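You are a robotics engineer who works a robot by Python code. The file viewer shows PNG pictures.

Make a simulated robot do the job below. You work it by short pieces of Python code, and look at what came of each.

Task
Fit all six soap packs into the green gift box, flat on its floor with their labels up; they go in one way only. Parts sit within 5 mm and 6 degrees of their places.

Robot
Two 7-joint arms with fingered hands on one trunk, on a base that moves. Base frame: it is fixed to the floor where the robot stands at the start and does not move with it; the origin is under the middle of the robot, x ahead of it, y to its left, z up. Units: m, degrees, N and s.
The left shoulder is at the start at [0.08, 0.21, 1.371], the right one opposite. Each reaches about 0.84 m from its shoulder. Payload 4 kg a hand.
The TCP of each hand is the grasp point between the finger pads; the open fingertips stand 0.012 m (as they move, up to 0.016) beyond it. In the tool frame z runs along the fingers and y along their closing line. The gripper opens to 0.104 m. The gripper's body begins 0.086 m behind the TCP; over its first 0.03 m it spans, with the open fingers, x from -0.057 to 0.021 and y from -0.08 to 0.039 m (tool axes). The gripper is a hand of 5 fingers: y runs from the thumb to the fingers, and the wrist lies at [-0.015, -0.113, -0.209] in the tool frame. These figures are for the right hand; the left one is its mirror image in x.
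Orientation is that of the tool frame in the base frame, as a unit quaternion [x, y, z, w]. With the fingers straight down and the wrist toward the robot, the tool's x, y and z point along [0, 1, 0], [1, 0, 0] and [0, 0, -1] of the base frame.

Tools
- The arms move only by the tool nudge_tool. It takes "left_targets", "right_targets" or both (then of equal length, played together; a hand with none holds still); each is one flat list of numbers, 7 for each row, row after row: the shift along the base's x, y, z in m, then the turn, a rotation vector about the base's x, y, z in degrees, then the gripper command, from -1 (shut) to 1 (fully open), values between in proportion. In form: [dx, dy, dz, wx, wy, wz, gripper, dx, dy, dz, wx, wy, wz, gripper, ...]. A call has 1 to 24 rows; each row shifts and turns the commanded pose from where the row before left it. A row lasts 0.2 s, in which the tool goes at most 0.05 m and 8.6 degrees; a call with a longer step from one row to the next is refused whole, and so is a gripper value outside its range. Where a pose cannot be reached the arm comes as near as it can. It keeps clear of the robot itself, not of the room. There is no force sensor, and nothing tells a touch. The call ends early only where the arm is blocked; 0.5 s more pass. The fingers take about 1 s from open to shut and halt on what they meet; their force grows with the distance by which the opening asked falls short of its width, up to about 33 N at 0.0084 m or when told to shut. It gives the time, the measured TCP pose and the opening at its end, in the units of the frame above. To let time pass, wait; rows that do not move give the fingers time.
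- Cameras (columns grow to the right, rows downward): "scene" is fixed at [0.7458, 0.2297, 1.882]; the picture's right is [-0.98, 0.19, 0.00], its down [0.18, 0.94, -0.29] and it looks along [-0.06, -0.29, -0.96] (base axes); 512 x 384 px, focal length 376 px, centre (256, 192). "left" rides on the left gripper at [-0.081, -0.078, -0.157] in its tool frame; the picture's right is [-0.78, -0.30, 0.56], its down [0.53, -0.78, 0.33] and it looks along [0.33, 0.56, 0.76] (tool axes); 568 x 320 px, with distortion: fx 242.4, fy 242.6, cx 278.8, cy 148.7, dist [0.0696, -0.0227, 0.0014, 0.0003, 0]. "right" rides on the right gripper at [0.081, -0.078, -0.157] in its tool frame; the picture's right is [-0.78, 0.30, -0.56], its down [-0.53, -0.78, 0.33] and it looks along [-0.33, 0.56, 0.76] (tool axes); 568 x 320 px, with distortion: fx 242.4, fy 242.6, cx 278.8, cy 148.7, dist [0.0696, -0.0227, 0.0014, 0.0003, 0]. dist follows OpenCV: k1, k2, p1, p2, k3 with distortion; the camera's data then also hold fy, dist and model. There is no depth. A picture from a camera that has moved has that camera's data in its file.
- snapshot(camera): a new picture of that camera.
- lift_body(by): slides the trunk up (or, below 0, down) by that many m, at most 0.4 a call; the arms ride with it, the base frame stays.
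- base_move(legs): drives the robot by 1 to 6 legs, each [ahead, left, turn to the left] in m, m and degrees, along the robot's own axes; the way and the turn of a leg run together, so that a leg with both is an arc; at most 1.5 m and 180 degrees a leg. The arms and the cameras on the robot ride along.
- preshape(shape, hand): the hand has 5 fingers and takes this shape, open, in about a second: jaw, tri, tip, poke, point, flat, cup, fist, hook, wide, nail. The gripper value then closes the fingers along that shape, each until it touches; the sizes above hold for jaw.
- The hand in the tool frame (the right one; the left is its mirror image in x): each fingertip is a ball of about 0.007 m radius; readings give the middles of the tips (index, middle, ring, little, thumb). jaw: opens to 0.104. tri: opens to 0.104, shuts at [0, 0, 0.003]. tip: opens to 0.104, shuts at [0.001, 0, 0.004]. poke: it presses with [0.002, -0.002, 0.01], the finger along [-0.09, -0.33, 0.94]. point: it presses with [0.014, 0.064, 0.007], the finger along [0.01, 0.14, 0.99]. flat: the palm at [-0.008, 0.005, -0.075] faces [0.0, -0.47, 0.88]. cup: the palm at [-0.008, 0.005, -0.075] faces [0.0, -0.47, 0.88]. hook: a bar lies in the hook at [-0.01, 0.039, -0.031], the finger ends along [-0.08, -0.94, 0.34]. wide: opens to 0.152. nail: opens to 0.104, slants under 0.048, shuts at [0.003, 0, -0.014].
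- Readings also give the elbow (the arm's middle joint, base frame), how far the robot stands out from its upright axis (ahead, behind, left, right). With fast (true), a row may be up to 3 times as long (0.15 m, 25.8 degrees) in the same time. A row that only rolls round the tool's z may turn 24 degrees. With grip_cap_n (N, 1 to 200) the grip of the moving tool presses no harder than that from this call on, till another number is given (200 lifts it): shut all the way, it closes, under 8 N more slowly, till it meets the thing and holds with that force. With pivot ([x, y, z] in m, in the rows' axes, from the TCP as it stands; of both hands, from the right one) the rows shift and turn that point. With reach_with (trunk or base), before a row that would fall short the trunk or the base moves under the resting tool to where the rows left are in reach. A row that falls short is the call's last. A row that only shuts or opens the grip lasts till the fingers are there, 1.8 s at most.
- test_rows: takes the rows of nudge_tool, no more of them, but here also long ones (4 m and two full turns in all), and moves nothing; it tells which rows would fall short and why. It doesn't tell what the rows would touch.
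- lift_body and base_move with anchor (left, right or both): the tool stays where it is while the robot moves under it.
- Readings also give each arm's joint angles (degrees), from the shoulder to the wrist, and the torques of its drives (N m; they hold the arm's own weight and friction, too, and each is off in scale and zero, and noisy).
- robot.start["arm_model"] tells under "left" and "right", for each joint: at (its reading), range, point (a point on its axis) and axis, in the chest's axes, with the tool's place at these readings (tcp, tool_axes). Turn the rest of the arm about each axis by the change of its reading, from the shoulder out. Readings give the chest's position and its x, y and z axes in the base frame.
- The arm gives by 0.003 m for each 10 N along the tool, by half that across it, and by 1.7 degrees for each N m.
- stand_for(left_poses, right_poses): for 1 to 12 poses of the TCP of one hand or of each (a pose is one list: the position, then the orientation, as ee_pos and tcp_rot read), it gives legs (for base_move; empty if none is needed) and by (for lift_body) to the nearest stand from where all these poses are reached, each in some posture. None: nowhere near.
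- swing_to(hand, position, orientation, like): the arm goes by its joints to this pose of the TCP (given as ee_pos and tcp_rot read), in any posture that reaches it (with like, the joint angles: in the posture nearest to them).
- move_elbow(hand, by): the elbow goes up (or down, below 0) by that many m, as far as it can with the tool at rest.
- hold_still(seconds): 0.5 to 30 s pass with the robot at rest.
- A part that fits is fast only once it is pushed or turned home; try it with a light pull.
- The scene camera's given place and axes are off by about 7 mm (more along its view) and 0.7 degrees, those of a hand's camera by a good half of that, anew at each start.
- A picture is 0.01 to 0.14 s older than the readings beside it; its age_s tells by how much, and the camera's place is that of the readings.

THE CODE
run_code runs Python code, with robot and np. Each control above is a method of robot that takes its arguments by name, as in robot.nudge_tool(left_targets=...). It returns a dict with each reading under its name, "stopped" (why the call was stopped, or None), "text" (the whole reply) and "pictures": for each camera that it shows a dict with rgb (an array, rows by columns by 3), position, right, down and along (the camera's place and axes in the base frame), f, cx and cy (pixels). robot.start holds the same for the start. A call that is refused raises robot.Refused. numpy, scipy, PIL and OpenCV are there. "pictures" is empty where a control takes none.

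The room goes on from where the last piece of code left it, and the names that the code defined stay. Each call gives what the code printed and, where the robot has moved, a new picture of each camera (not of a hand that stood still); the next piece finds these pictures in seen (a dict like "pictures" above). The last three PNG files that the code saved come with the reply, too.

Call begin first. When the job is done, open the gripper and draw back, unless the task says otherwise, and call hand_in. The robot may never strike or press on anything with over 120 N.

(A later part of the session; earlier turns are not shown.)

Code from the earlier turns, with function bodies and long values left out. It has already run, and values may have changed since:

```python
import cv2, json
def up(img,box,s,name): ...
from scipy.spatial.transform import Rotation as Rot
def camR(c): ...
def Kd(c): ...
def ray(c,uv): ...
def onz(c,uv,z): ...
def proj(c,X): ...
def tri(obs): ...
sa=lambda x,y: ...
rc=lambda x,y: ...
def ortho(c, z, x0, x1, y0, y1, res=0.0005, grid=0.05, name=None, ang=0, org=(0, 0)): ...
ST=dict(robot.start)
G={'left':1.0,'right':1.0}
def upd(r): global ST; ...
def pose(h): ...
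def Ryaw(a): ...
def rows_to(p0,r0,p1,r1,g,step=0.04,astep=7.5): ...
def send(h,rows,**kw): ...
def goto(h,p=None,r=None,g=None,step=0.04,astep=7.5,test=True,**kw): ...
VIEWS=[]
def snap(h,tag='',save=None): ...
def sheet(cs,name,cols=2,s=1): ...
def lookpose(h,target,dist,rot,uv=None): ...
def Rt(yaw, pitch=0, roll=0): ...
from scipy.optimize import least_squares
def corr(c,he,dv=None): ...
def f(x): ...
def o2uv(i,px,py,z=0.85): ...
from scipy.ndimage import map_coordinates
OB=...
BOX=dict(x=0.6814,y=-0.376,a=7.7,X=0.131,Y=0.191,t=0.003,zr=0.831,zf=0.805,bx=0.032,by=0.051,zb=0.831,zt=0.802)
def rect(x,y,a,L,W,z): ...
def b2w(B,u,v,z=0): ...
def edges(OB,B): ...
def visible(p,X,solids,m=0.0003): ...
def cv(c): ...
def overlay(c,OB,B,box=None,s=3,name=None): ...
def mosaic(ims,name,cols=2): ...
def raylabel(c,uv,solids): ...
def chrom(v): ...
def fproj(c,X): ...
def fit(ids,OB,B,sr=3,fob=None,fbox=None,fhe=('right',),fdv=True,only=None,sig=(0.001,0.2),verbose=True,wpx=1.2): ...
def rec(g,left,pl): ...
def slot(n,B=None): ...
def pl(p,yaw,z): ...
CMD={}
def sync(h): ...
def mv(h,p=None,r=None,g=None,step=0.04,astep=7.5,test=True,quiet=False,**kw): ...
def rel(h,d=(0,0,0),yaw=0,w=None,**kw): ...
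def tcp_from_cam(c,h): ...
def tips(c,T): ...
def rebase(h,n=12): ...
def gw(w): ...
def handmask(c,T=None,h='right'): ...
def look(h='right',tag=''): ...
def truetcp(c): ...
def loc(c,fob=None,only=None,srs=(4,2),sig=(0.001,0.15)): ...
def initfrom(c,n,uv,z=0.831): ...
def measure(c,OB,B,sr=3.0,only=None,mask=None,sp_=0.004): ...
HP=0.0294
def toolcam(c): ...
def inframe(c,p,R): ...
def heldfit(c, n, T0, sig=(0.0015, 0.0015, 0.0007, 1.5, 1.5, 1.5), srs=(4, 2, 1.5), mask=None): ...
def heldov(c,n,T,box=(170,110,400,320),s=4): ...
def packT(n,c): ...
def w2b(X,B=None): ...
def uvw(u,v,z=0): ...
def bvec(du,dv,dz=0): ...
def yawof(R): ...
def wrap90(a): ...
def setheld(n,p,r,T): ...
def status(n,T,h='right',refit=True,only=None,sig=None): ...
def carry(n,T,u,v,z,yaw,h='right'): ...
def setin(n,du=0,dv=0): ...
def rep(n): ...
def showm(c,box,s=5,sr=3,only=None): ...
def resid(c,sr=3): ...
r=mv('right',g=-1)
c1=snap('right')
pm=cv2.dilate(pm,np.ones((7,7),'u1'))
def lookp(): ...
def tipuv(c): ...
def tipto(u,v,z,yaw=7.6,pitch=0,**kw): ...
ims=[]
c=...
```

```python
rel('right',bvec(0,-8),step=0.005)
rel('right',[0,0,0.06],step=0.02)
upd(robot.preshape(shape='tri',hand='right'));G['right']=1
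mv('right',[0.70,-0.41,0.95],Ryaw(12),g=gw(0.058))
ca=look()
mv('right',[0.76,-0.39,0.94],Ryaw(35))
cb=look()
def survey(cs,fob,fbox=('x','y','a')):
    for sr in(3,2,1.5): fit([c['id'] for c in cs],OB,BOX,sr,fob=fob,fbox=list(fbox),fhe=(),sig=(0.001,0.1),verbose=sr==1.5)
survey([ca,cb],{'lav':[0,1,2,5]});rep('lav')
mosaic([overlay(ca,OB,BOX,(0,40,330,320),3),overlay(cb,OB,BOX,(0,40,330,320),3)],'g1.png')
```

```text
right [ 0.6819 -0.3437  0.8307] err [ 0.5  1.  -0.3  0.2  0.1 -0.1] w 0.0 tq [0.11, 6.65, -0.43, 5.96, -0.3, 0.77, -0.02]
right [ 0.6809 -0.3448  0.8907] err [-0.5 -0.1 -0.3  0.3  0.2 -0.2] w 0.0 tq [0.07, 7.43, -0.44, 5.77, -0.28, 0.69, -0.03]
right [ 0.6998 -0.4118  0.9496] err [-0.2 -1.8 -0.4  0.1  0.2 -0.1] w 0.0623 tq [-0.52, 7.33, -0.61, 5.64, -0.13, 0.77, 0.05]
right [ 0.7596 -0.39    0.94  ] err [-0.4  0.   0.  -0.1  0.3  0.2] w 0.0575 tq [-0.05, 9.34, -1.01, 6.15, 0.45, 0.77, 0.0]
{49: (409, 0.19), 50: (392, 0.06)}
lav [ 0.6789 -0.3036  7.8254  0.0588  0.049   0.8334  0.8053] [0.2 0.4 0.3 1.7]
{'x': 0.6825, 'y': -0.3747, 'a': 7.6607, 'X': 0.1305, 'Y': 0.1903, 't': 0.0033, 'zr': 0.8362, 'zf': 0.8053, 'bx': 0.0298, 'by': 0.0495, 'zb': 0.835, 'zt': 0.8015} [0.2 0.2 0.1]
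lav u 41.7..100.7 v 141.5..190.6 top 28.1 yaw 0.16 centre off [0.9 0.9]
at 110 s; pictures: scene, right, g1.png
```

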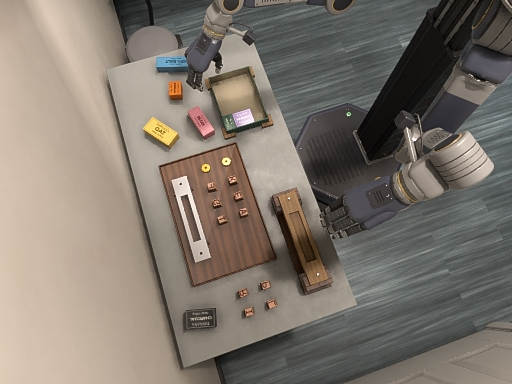

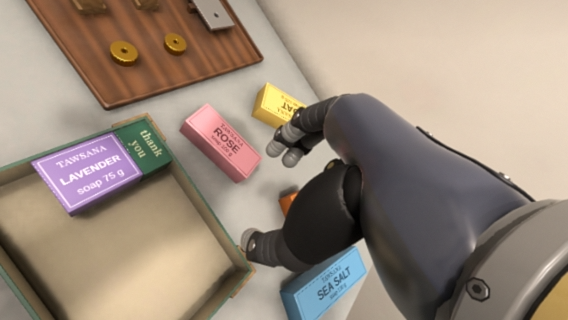

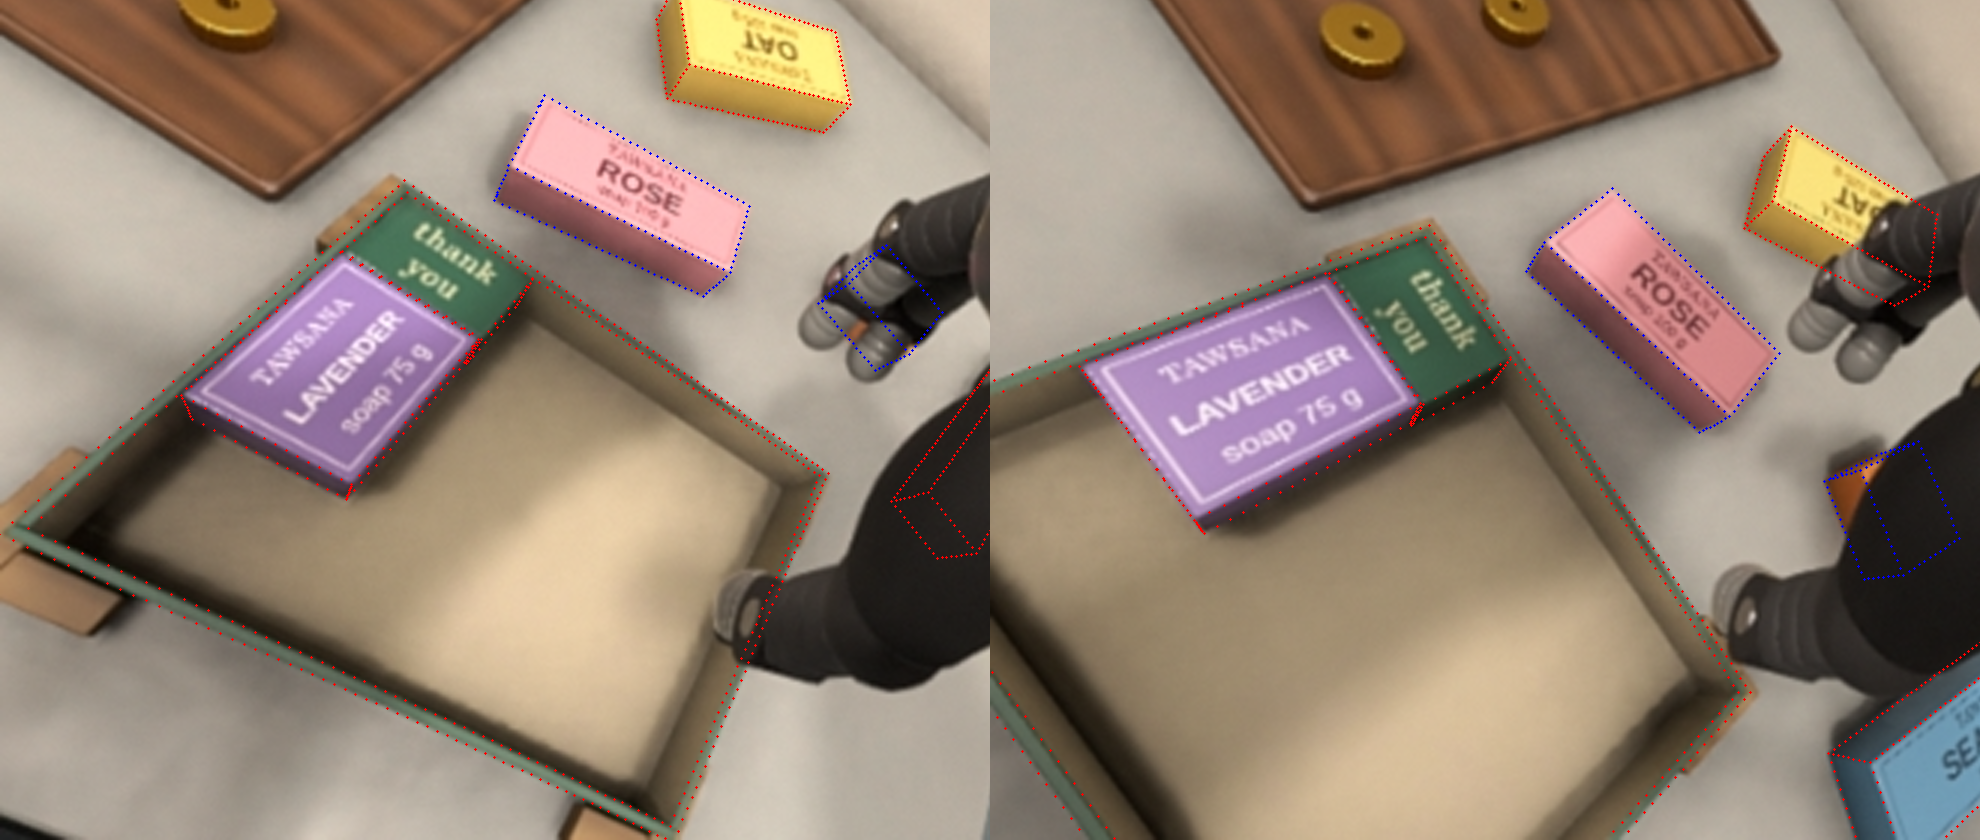

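```python
OB['lav'][5]=0.834
def nmeas(c,n): return len(measure(c,OB,BOX,1.5,[n]))
def approach(n,yaw,w,h='right',zt=0.829,off=(0,0)):
    o=OB[n];Y=lambda:yaw+wrap90(OB[n][2]-yaw)
    mv(h,[o[0],o[1],0.90],Ryaw(Y()),g=gw(w))
    mv(h,[o[0],o[1],0.858],step=0.02)
    c=look(h);loc(c,fob={n:[0,1,2]});print('edge points',nmeas(c,n))
    if nmeas(c,n)<20: return c,False
    p,r=truetcp(c);o=OB[n];p0,r0=CMD[h]
    Q=Ryaw(Y())*r.inv()
    mv(h,p0+np.array([o[0]+off[0],o[1]+off[1],zt])-p,Q*r0,step=0.01)
    c=look(h);loc(c,fob={n:[0,1,2]});print('edge points',nmeas(c,n))
    T=packT(n,c);print('pack in tool',(T[0]*1e3).round(1),wrap90(yawof(T[1])))
    return c,nmeas(c,n)>=20
c0,ok=approach('pink',21.5,0.056);print(ok)
overlay(c0,OB,BOX,(120,80,400,320),4,'g1.png');
```

```text
right [ 0.8077 -0.3199  0.8991] err [-1.6  0.9 -0.9  0.1  0.2 -0.1] w 0.0566 tq [-0.27, 11.74, -0.96, 6.4, 0.09, 0.91, -0.02]
right [ 0.809  -0.3194  0.8583] err [-0.3  1.4  0.3  0.1  0.2 -0.1] w 0.0567 tq [-0.39, 11.86, -0.86, 6.37, 0.0, 0.79, 0.03]
{51: (179, 0.23)}
pink [  0.8096  -0.3209 -68.7794   0.0986   0.0392   0.8311] [0.2 0.2 0.3]
dv [-0.39 -0.93  0.03  0.02  0.05 -0.09] true-cmd [ 0.23  0.49  0.65  0.    0.16 -0.15]
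edge points 63
right [ 0.8095 -0.3209  0.8285] err [0.2 0.5 0.2 0.1 0.3 0.2] w 0.0567 tq [0.21, 12.38, -0.85, 5.75, 0.04, 0.91, -0.04]
{52: (150, 0.23)}
pink [  0.8097  -0.3208 -68.5304   0.0986   0.0392   0.8311] [0.2 0.2 0.4]
dv [ 0.89  0.23  0.4  -0.04  0.04  0.04] true-cmd [-0.48 -0.34  0.26  0.02  0.33  0.01]
edge points 54
pack in tool [ 0.5  1.2 -2.5] -0.08310269637556189
True
at 114 s; pictures: scene, right, g1.png
```

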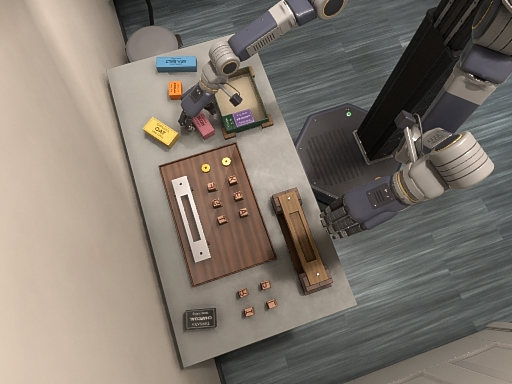

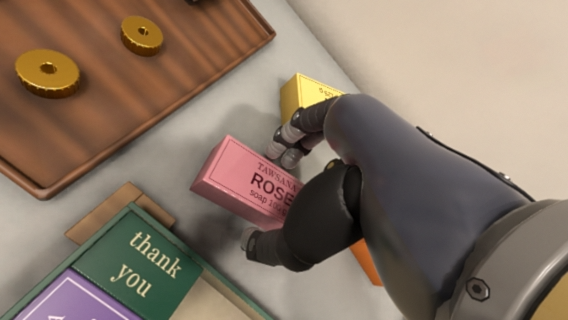

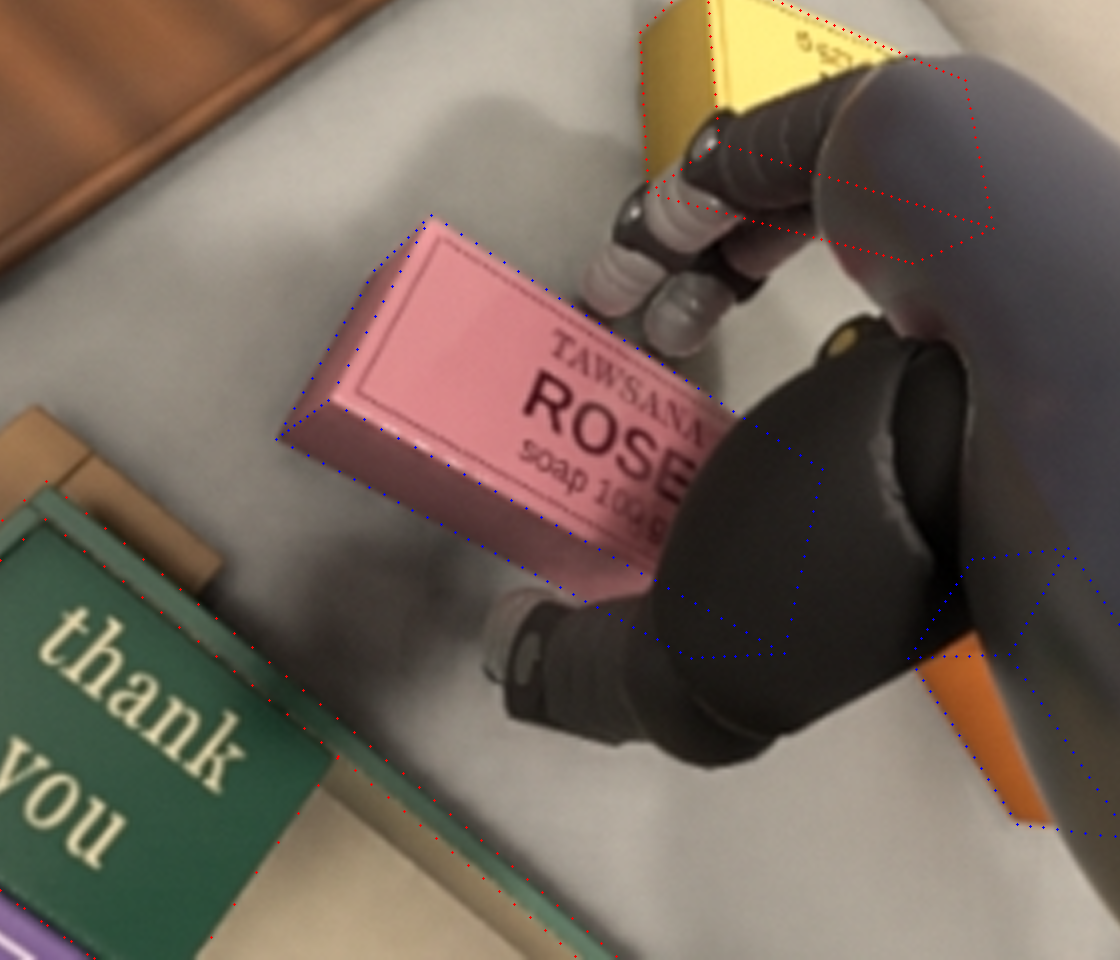

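```python
def grab(n,c0,w,h='right',cap=10):
    T0=packT(n,c0)
    mv(h,g=gw(w+0.005));mv(h,g=-1,grip_cap_n=cap);upd(robot.hold_still(seconds=0.5))
    c1=look(h);T1=heldfit(c1,n,T0)
    assert ST[h+'_gripper_width']>w-0.009
    rel(h,[0,0,0.016],step=0.008)
    c2=look(h);T2=heldfit(c2,n,T1,sig=(0.001,0.001,0.0005,1,1,1));print(ST[h+'_fingertips'])
    return c2,T2
c2,T=grab('pink',c0,0.039)
rel('right',[0,0,0.034],step=0.015)
carry('pink',T,20.8,190.3-49.3-4,0.877,7.6)
c,T,m,ye=status('pink',T)
overlay(c,OB,BOX,(80,60,400,320),4,'g1.png');
```

```text
right [ 0.8091 -0.3212  0.8283] err [-0.2  0.2 -0.   0.1  0.3 -0. ] w 0.0404 tq [-0.1, 12.53, -0.83, 5.9, 0.02, 0.85, 0.01]
right [ 0.81   -0.3213  0.8288] err [ 0.7  0.1  0.5 -0.   0.3  0.1] w 0.034 tq [-0.07, 13.23, -0.87, 6.2, 0.03, 0.9, 0.02]
held pink 61 0.03 p mm [ 0.9  1.  -2.4] change [ 0.36 -0.14  0.1   0.91 -0.77  0.83] sd [0.1 0.3 0.5 0.4 0.4 0.4] up in tool [0.84 0.76]
right [ 0.8069 -0.3207  0.8439] err [-2.4  0.7 -0.4  0.   0.2  0.1] w 0.034 tq [-0.49, 13.08, -1.02, 6.53, 0.03, 0.86, 0.08]
held pink 63 0.05 p mm [ 1.   1.  -2.3] change [ 0.05 -0.02  0.06  0.07 -0.07 -0.02] sd [0.1 0.3 0.4 0.3 0.3 0.3] up in tool [0.91 0.83]
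[[0.0091, 0.0242, 0.0034], [-0.0088, 0.0232, 0.0044], [-0.025, -0.0046, -0.065], [-0.037, -0.0064, -0.0707], [-0.0001, -0.025, 0.0035]]
right [ 0.8093 -0.3217  0.8789] err [-0.  -0.3  0.6  0.1  0.3 -0. ] w 0.034 tq [0.38, 13.33, -0.97, 6.45, 0.04, 1.02, -0.02]
right [ 0.6322 -0.3384  0.8765] err [-0.1  1.3 -0.5  0.1  0.4 -0.2] w 0.034 tq [0.21, 6.11, -0.12, 6.26, -0.37, 0.7, -0.03]
held pink 64 0.12 p mm [ 1.   0.8 -2.3] change [ 0.06 -0.19 -0.01  0.37  0.53 -0.04] sd [0.1 0.3 0.4 0.3 0.4 0.4] up in tool [0.38 1.2 ]
{55: (180, 0.22)}
dv [ 0.17 -0.77 -0.85  0.01  0.07 -0.02] true-cmd [ 0.27  0.66  0.33  0.08  0.28 -0.15]
bottom u 1.0..40.3 v 88.7..187.3 z 44.2..45.7 | top u 1.7..41.1 v 88.8..187.5 | yaw err -0.10 tilt [1.5 0.3] tcp z 0.8773
at 121 s; pictures: scene, right, g1.png
```

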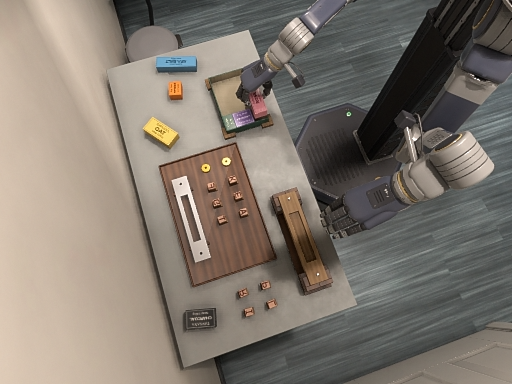

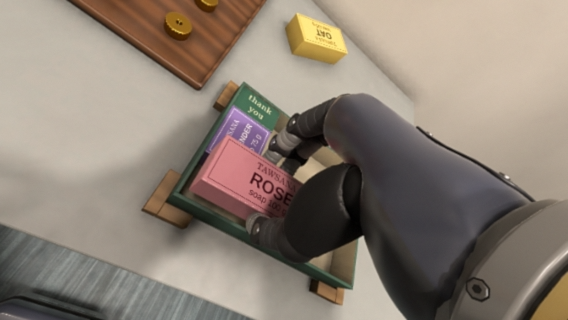

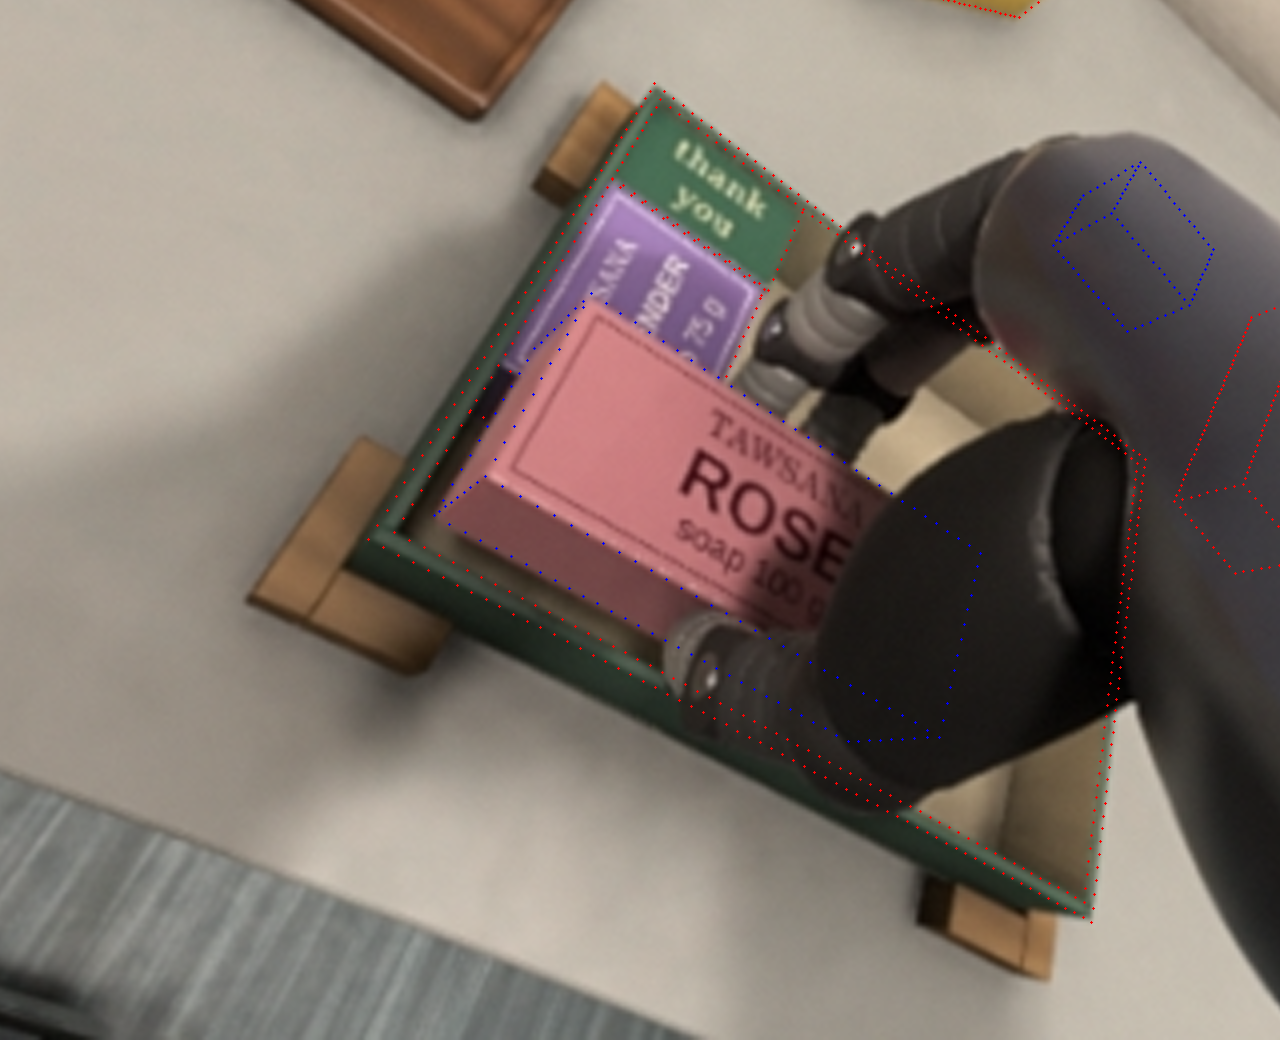

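```python
def adjust(T,du=0,dv=0,dz=0,yaw=0,tu=0,tv=0,h='right',step=0.006):
    # shift the pack's bottom centre; take away the tilts tu, tv (deg)
    p,r=CMD[h];b=T[0]+T[1].apply([0,0,-HP]);P_=p+r.apply(b)+bvec(du,dv,dz)
    Q=Rot.from_rotvec(bvec(tv,-tu,yaw)*1e3,degrees=True)
    return mv(h,P_-(Q*r).apply(b),Q*r,step=step)
adjust(T,du=20.85-m[0],dz=34-m[2],yaw=-ye,tu=1.1)
c,T,m,ye=status('pink',T)
overlay(c,OB,BOX,(140,100,340,300),6,'g1.png');
```

```text
right [ 0.6323 -0.3389  0.8658] err [ 0.3  0.8 -0.3  0.1  0.6 -0.2] w 0.0349 tq [0.0, 5.07, -0.32, 6.57, -0.53, 0.86, 0.06]
held pink 66 0.19 p mm [ 0.6  0.6 -2.6] change [-0.37 -0.21 -0.29  0.69  0.91 -0.65] sd [0.1 0.3 0.5 0.4 0.3 0.3] up in tool [-0.51  1.89]
{56: (179, 0.27)}
dv [-0.6  -0.69 -0.57 -0.01 -0.01  0.02] true-cmd [-0.32  0.1  -0.1   0.11  0.55 -0.26]
bottom u -0.6..39.6 v 88.2..187.1 z 32.8..34.9 | top u 0.1..40.3 v 87.8..186.8 | yaw err 0.53 tilt [ 1.3 -0.7] tcp z 0.8660
at 122 s; pictures: scene, right, g1.png
```

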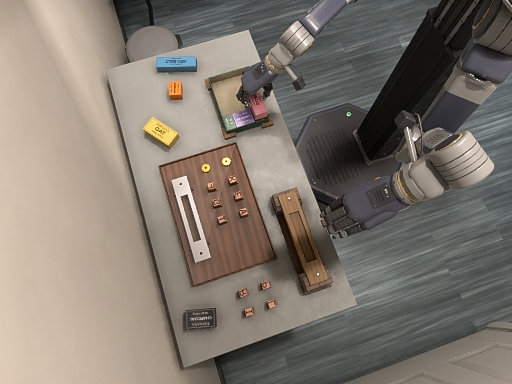

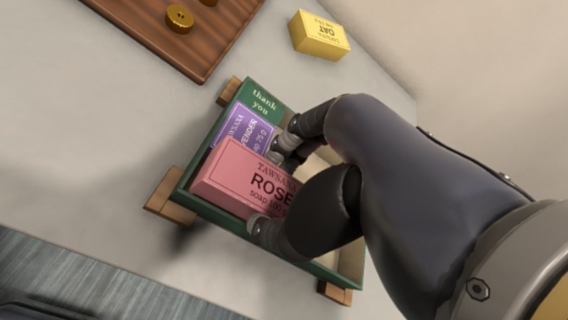

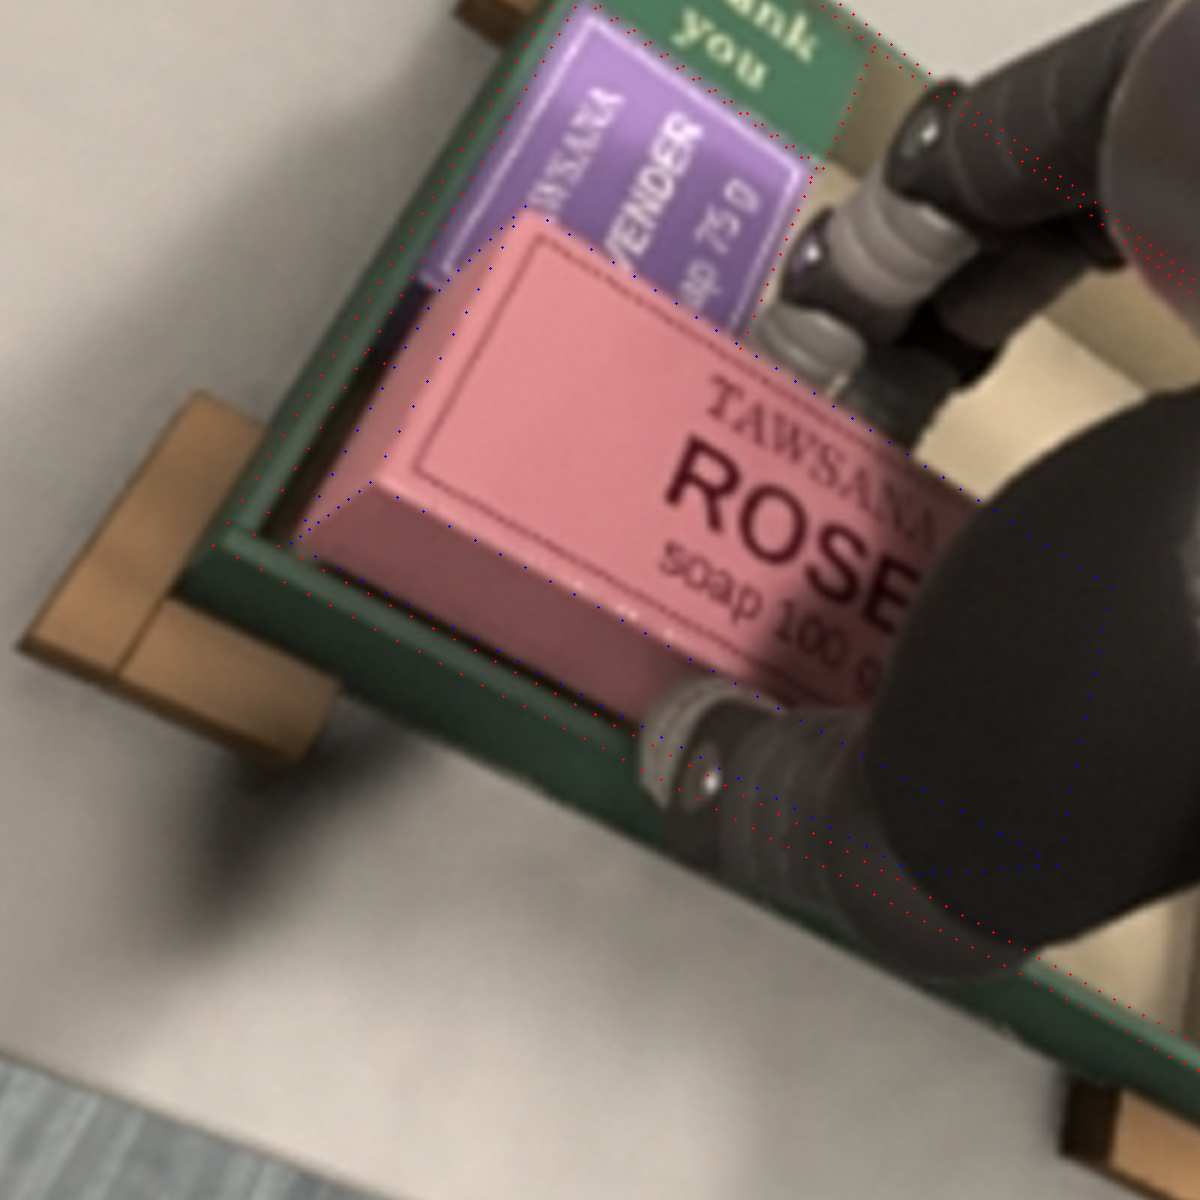

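```python
from scipy.ndimage import gaussian_filter
def texfit(c,n,cref,Tref,T0,verbose=True,name=None):
    L_,W_=OB[n][3:5];rs=0.0004
    gx,gy=np.meshgrid(np.arange(-L_/2+0.0012,L_/2-0.0012,rs),np.arange(-W_/2+0.0012,W_/2-0.0012,rs),indexing='ij')
    X=np.c_[gx.ravel(),gy.ravel(),np.zeros(gx.size)];tc=toolcam(c)
    def uv(T): return fproj(tc,T[0]+T[1].apply(X))
    lg=lambda q:np.log(gaussian_filter(q['rgb'].astype(float).mean(2),0.5)+8)
    I0,I1=lg(cref),lg(c);u0=uv(Tref);u1=uv(T0)
    from scipy.ndimage import spline_filter
    I0,I1=spline_filter(I0),spline_filter(I1)
    M=((map_coordinates(cref['mask'],u0.T[::-1],order=0)==0)&(map_coordinates(c['mask'],u1.T[::-1],order=0)==0)).reshape(gx.shape).astype(float)
    den=gaussian_filter(M,4)+1e-6
    def hp(I,u):
        a=map_coordinates(I,u.T[::-1],order=3,prefilter=False).reshape(gx.shape);return (a-gaussian_filter(a*M,4)/den)*M
    A=hp(I0,u0);mk=lambda x:(T0[0]+x[:3]*1e-3,Rot.from_rotvec(x[3:6],degrees=True)*T0[1]);sel=M>0
    def res(x): return np.r_[((hp(I1,uv(mk(x)))*(1+x[6])-A)[sel])/0.02*0.25,x[:6]/2]
    s=least_squares(res,np.zeros(7),loss='soft_l1',f_scale=0.5,diff_step=None,x_scale=0.3)
    T=mk(s.x);sd=np.sqrt(np.diag(np.linalg.inv(s.jac.T@s.jac)))
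    B_=hp(I1,uv(T))
    if verbose: print('tex',n,'corr %.3f'%np.corrcoef(A[sel],B_[sel])[0,1],'p',(T[0]*1e3).round(2),'vs ref',np.r_[(T[0]-Tref[0])*1e3,(T[1]*Tref[1].inv()).as_rotvec(degrees=True)].round(2),'sd',sd[:6].round(2))
    return T
Tref=packT('pink',c0) if False else None
o=[0.8097,-0.3208,-68.5304,0.0986,0.0392,0.8311];keep=OB['pink'];OB['pink']=o;Tref=packT('pink',c0);OB['pink']=keep
for i in(53,54,55,56): Tt=texfit(VIEWS[i],'pink',c0,Tref,Tref)
```

```text
tex pink corr 0.977 p [ 1.13  0.61 -3.19] vs ref [ 0.55 -0.53 -0.7   0.26 -0.79  0.89] sd [0.05 0.05 0.1  0.13 0.12 0.06]
tex pink corr 0.962 p [ 1.15  0.65 -3.12] vs ref [ 0.56 -0.49 -0.63  0.21 -1.17  0.96] sd [0.05 0.05 0.11 0.14 0.13 0.06]
tex pink corr 0.956 p [ 1.19  0.66 -2.98] vs ref [ 0.61 -0.48 -0.49  0.2  -1.33  1.  ] sd [0.05 0.05 0.11 0.15 0.13 0.06]
tex pink corr 0.960 p [ 0.69  0.69 -3.14] vs ref [ 0.11 -0.45 -0.64 -0.06 -0.19  0.08] sd [0.05 0.05 0.1  0.14 0.12 0.06]
at 122 s; pictures: none, as the robot has not moved
```

```python
REF={'pink':(c0,Tref)}
def status(n,T,h='right',only=None,fob=None):
    c=look(h);T=texfit(c,n,*REF[n],T)
    setheld(n,*truetcp(c),T)
    loc(c,only=only or [k for k in list(OB)+['box','blk'] if k!=n],fob=fob)
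    p,r=truetcp(c);setheld(n,p,r,T);P_=p+r.apply(T[0]);R=r*T[1]
    C=w2b(P_+R.apply(rect(0,0,0,OB[n][3],OB[n][4],-HP)));Ct=w2b(P_+R.apply(rect(0,0,0,OB[n][3],OB[n][4],0)))
    tl=np.degrees(Rot.from_euler('z',-BOX['a'],degrees=True).apply(R.apply([0,0,1]))[:2])
    print('bottom u %.1f..%.1f v %.1f..%.1f z %.1f..%.1f | top u %.1f..%.1f v %.1f..%.1f | yaw err %.2f'%(C[:,0].min(),C[:,0].max(),C[:,1].min(),C[:,1].max(),C[:,2].min(),C[:,2].max(),Ct[:,0].min(),Ct[:,0].max(),Ct[:,1].min(),Ct[:,1].max(),wrap90(yawof(R)-BOX['a'])),'tilt',tl.round(1),'tcp z %.4f'%p[2])
    return c,T,C.mean(0),wrap90(yawof(R)-BOX['a']),tl
c,T,m,ye,tl=status('pink',Tt)
adjust(T,du=20.9-m[0],dz=33.5-m[2],yaw=-ye,tu=tl[0],tv=tl[1])
c,T,m,ye,tl=status('pink',T)
overlay(c,OB,BOX,(140,100,340,300),6,'g1.png');
```

```text
tex pink corr 0.962 p [ 0.69  0.69 -3.12] vs ref [ 0.11 -0.45 -0.63 -0.09 -0.17  0.07] sd [0.05 0.05 0.1  0.14 0.12 0.06]
{57: (179, 0.27)}
dv [-0.61 -0.71 -0.56 -0.01 -0.01  0.03] true-cmd [-0.32  0.09 -0.09  0.11  0.55 -0.26]
bottom u 0.6..40.8 v 87.8..186.8 z 34.1..34.7 | top u 0.2..40.4 v 87.8..186.8 | yaw err 0.57 tilt [-0.8  0.1] tcp z 0.8660
right [ 0.6326 -0.3391  0.8645] err [-0.   0.6 -0.7  0.2  0.1 -0.2] w 0.0349 tq [0.16, 5.89, -0.23, 6.3, -0.4, 0.7, 0.0]
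tex pink corr 0.960 p [ 0.69  0.68 -3.14] vs ref [ 0.11 -0.45 -0.65 -0.08 -0.17  0.07] sd [0.05 0.05 0.1  0.14 0.12 0.06]
{58: (176, 0.23)}
dv [ 0.22 -1.    0.31  0.02 -0.06 -0.03] true-cmd [-0.33 -0.07 -0.18  0.16  0.16 -0.15]
bottom u 1.3..40.7 v 87.8..186.4 z 33.3..33.6 | top u 1.1..40.5 v 87.8..186.5 | yaw err 0.10 tilt [-0.4  0. ] tcp z 0.8650
at 123 s; pictures: scene, g1.png
```

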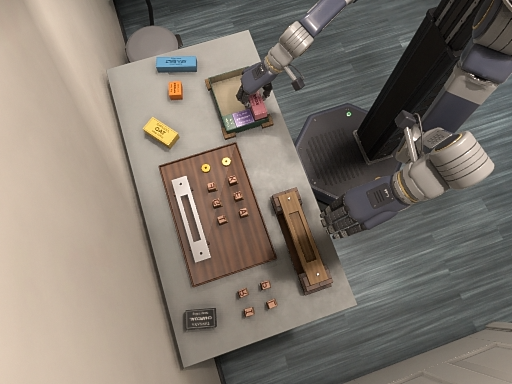

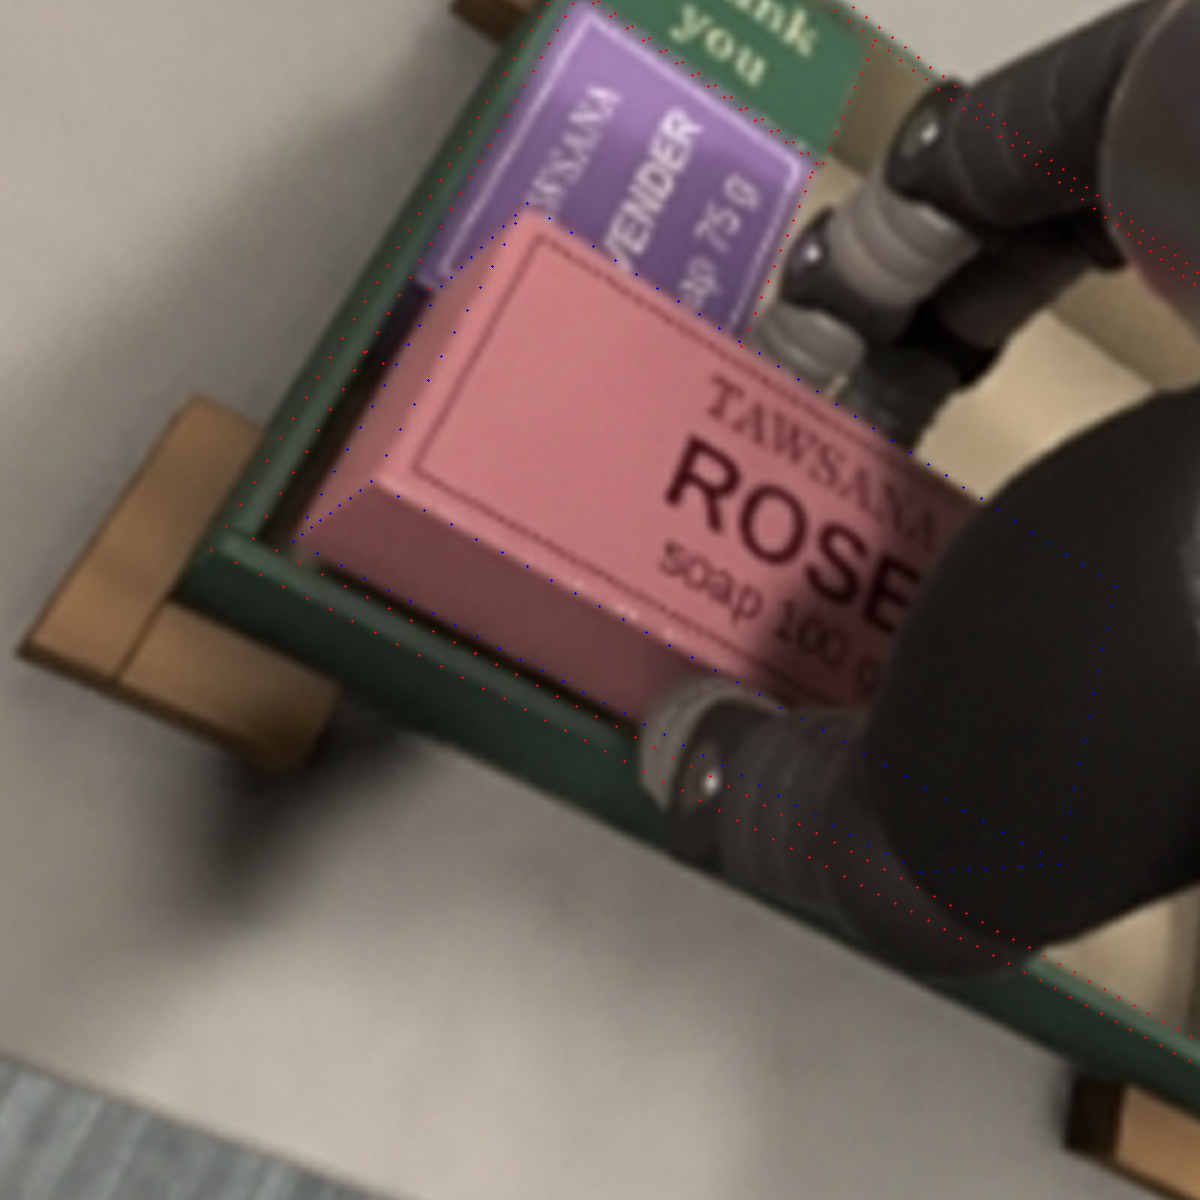

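```python
def lower(n,T,steps,h='right',lim=1.2):
    for dz in steps:
        rel(h,[0,0,-dz/1e3],step=0.002)
        T1=T;c,T,m,ye,tl=status(n,T,h)
        ch=np.degrees((T[1]*T1[1].inv()).magnitude());dp=np.linalg.norm(T[0]-T1[0])*1e3
        if ch>lim or dp>1.0: print('CHANGED',ch,dp);break
    return c,T,m,ye,tl
rel('right',bvec(0.2,0))
c,T,m,ye,tl=lower('pink',T,[3,2,2,3,4])
overlay(c,OB,BOX,(140,100,340,300),6,'g1.png');
```

```text
right [ 0.6326 -0.3392  0.8644] err [-0.2  0.4 -0.8  0.2  0.1 -0.2] w 0.0349 tq [-0.14, 5.16, -0.37, 6.7, -0.48, 0.78, 0.03]
right [ 0.6333 -0.3394  0.8622] err [ 0.5  0.2  0.   0.2  0.1 -0.2] w 0.0348 tq [-0.09, 5.64, -0.4, 6.3, -0.51, 0.86, 0.05]
tex pink corr 0.961 p [ 1.1   0.59 -3.26] vs ref [ 0.51 -0.55 -0.76 -0.04 -0.15  0.95] sd [0.05 0.05 0.11 0.14 0.12 0.06]
{59: (164, 0.22)}
dv [-0.03 -0.35 -0.66  0.05 -0.02 -0.  ] true-cmd [ 0.35  0.4   0.31  0.14  0.27 -0.21]
bottom u 1.5..42.1 v 88.4..187.5 z 31.0..31.1 | top u 1.4..42.0 v 88.4..187.5 | yaw err -0.82 tilt [-0.2 -0. ] tcp z 0.8625
right [ 0.633  -0.3392  0.8597] err [ 0.2  0.4 -0.5  0.2  0.1 -0.2] w 0.0348 tq [-0.37, 6.1, -0.52, 6.36, -0.53, 0.84, 0.06]
tex pink corr 0.962 p [ 1.08  0.61 -3.21] vs ref [ 0.5  -0.53 -0.71 -0.   -0.2   1.02] sd [0.05 0.05 0.11 0.14 0.12 0.06]
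{60: (169, 0.24)}
dv [ 0.52 -1.06  0.61  0.   -0.08 -0.02] true-cmd [-0.33 -0.24  0.7   0.2   0.25 -0.25]
bottom u 0.7..41.5 v 87.8..187.0 z 29.3..29.5 | top u 0.5..41.4 v 87.8..186.9 | yaw err -0.93 tilt [-0.2 -0. ] tcp z 0.8609
right [ 0.6324 -0.3393  0.8576] err [-0.4  0.3 -0.6  0.2  0.1 -0.2] w 0.0348 tq [0.14, 5.99, -0.22, 6.35, -0.39, 0.78, -0.02]
tex pink corr 0.962 p [ 1.1   0.59 -3.23] vs ref [ 0.51 -0.54 -0.74  0.04 -0.2   1.03] sd [0.05 0.05 0.11 0.14 0.12 0.06]
{61: (163, 0.25)}
dv [ 0.81 -0.88 -0.73 -0.    0.04  0.  ] true-cmd [-0.01  0.09  0.53  0.23  0.23 -0.18]
bottom u 1.0..41.8 v 88.1..187.2 z 27.1..27.3 | top u 0.9..41.7 v 88.1..187.2 | yaw err -0.87 tilt [-0.2 -0. ] tcp z 0.8587
right [ 0.6336 -0.3391  0.8553] err [ 0.8  0.5  0.1  0.2  0.1 -0.2] w 0.0348 tq [-0.09, 5.25, -0.43, 6.49, -0.52, 0.85, 0.05]
tex pink corr 0.961 p [ 1.08  0.61 -3.19] vs ref [ 0.5  -0.53 -0.7   0.05 -0.16  1.  ] sd [0.05 0.05 0.11 0.14 0.12 0.06]
{62: (163, 0.24)}
dv [ 1.44 -1.25 -0.   -0.01  0.04  0.04] true-cmd [-0.25  0.02  0.9   0.17  0.24 -0.25]
bottom u 0.8..41.6 v 88.0..187.2 z 24.5..24.6 | top u 0.7..41.5 v 88.0..187.2 | yaw err -0.92 tilt [-0.2 -0. ] tcp z 0.8561
right [ 0.6324 -0.3387  0.8529] err [-0.4  0.9  1.7  0.1  0.1 -0.2] w 0.0338 tq [-0.16, 5.92, -0.45, 6.45, -0.51, 0.84, 0.04]
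tex pink corr 0.960 p [ 0.95  0.69 -2.97] vs ref [ 0.36 -0.45 -0.48  0.94  1.1   1.04] sd [0.05 0.05 0.11 0.13 0.12 0.06]
{63: (158, 0.25)}
dv [ 0.88 -1.98  0.07  0.01  0.02 -0.12] true-cmd [ 0.35  0.88  0.54  0.25  0.2  -0.25]
bottom u 1.1..42.0 v 89.4..188.5 z 18.6..21.4 | top u 1.4..42.3 v 88.7..187.8 | yaw err -0.96 tilt [ 0.7 -1.4] tcp z 0.8517
CHANGED 1.5409847253629902 0.27397817206518604
at 127 s; pictures: scene, right, g1.png
```

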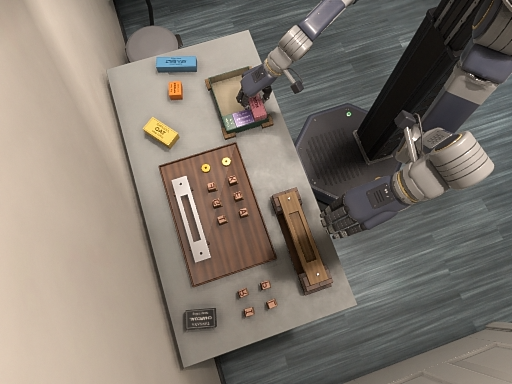

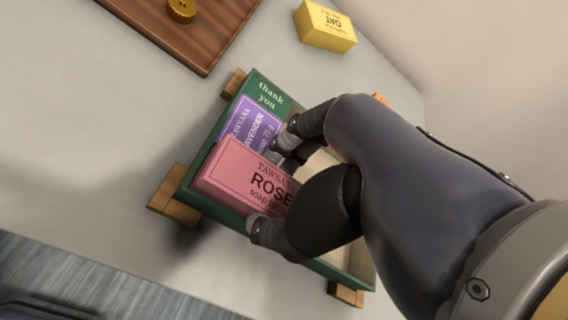

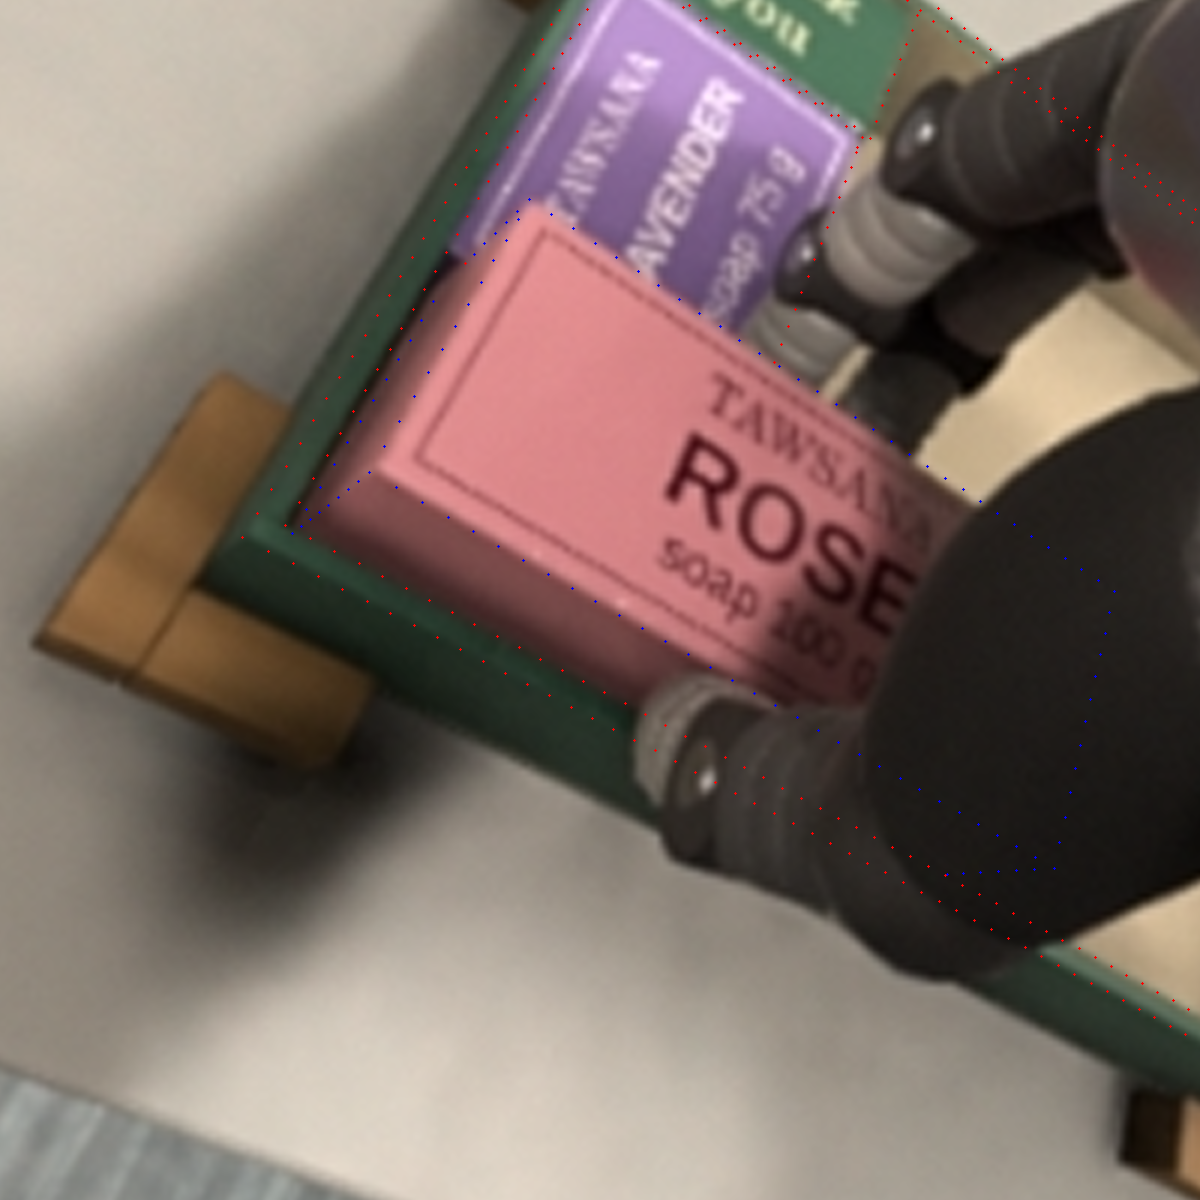

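```python
adjust(T,du=-0.6,dv=1.7,dz=-2.6,yaw=0.8)
c,T,m,ye,tl=status('pink',T)
mv('right',g=gw(0.047));upd(robot.hold_still(seconds=0.5))
c1=look()
rel('right',[0,0,0.04],step=0.02)
setin('pink');OB['pink'][5]=0.834
mv('right',[0.69,-0.42,0.95],Ryaw(15),g=gw(0.06))
ca=look();survey([ca],{'lav':[0,1,2],'pink':[0,1,2]});rep('lav');rep('pink')
mosaic([c1['rgb'][100:300,140:340].repeat(4,0).repeat(4,1),overlay(ca,OB,BOX,(0,60,280,320),4)],'g1.png')
```

```text
right [ 0.6316 -0.3371  0.8489] err [-0.4  0.9  0.3  0.1  0.3  0.2] w 0.0338 tq [0.24, 5.18, -0.13, 6.28, -0.38, 0.87, -0.02]
tex pink corr 0.958 p [ 0.94  0.69 -2.97] vs ref [ 0.36 -0.44 -0.47  0.89  1.09  1.03] sd [0.05 0.05 0.11 0.13 0.12 0.06]
{64: (157, 0.25)}
dv [ 0.83 -0.4   0.78  0.02 -0.11 -0.02] true-cmd [0.14 0.12 1.43 0.2  0.24 0.09]
bottom u 0.8..40.4 v 90.5..189.2 z 16.9..19.6 | top u 1.2..40.7 v 89.9..188.6 | yaw err 0.19 tilt [ 0.7 -1.3] tcp z 0.8500
right [ 0.6313 -0.3372  0.8484] err [-0.7  0.8 -0.2  0.1  0.3  0. ] w 0.0461 tq [-0.11, 5.16, -0.35, 6.11, -0.42, 0.68, 0.01]
right [ 0.6316 -0.3369  0.8889] err [-0.4  1.1  0.3  0.1  0.3  0. ] w 0.0463 tq [-0.06, 5.73, -0.29, 5.78, -0.42, 0.72, 0.0]
right [ 0.6895 -0.419   0.9523] err [-0.5  1.   2.3  0.1  0.2 -0. ] w 0.0595 tq [-0.35, 6.3, -0.69, 5.63, -0.07, 0.91, 0.06]
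{66: (340, 0.07)}
lav [ 0.679  -0.304   7.4424  0.0588  0.049   0.834   0.8053] [0.5 0.5 0.7]
pink [ 0.6313 -0.3365 97.7801  0.0986  0.0392  0.834   0.8053] [0.5 0.6 0.2]
{'x': 0.6825, 'y': -0.3747, 'a': 7.6822, 'X': 0.1305, 'Y': 0.1903, 't': 0.0033, 'zr': 0.8362, 'zf': 0.8053, 'bx': 0.0298, 'by': 0.0495, 'zb': 0.835, 'zt': 0.8015} [0.5 0.5 0.1]
lav u 41.7..100.7 v 141.1..190.4 top 28.7 yaw -0.24 centre off [1.  0.6]
pink u -0.1..39.3 v 90.6..189.2 top 28.7 yaw 0.10 centre off [-0.7 -0.3]
at 132 s; pictures: scene, right
```

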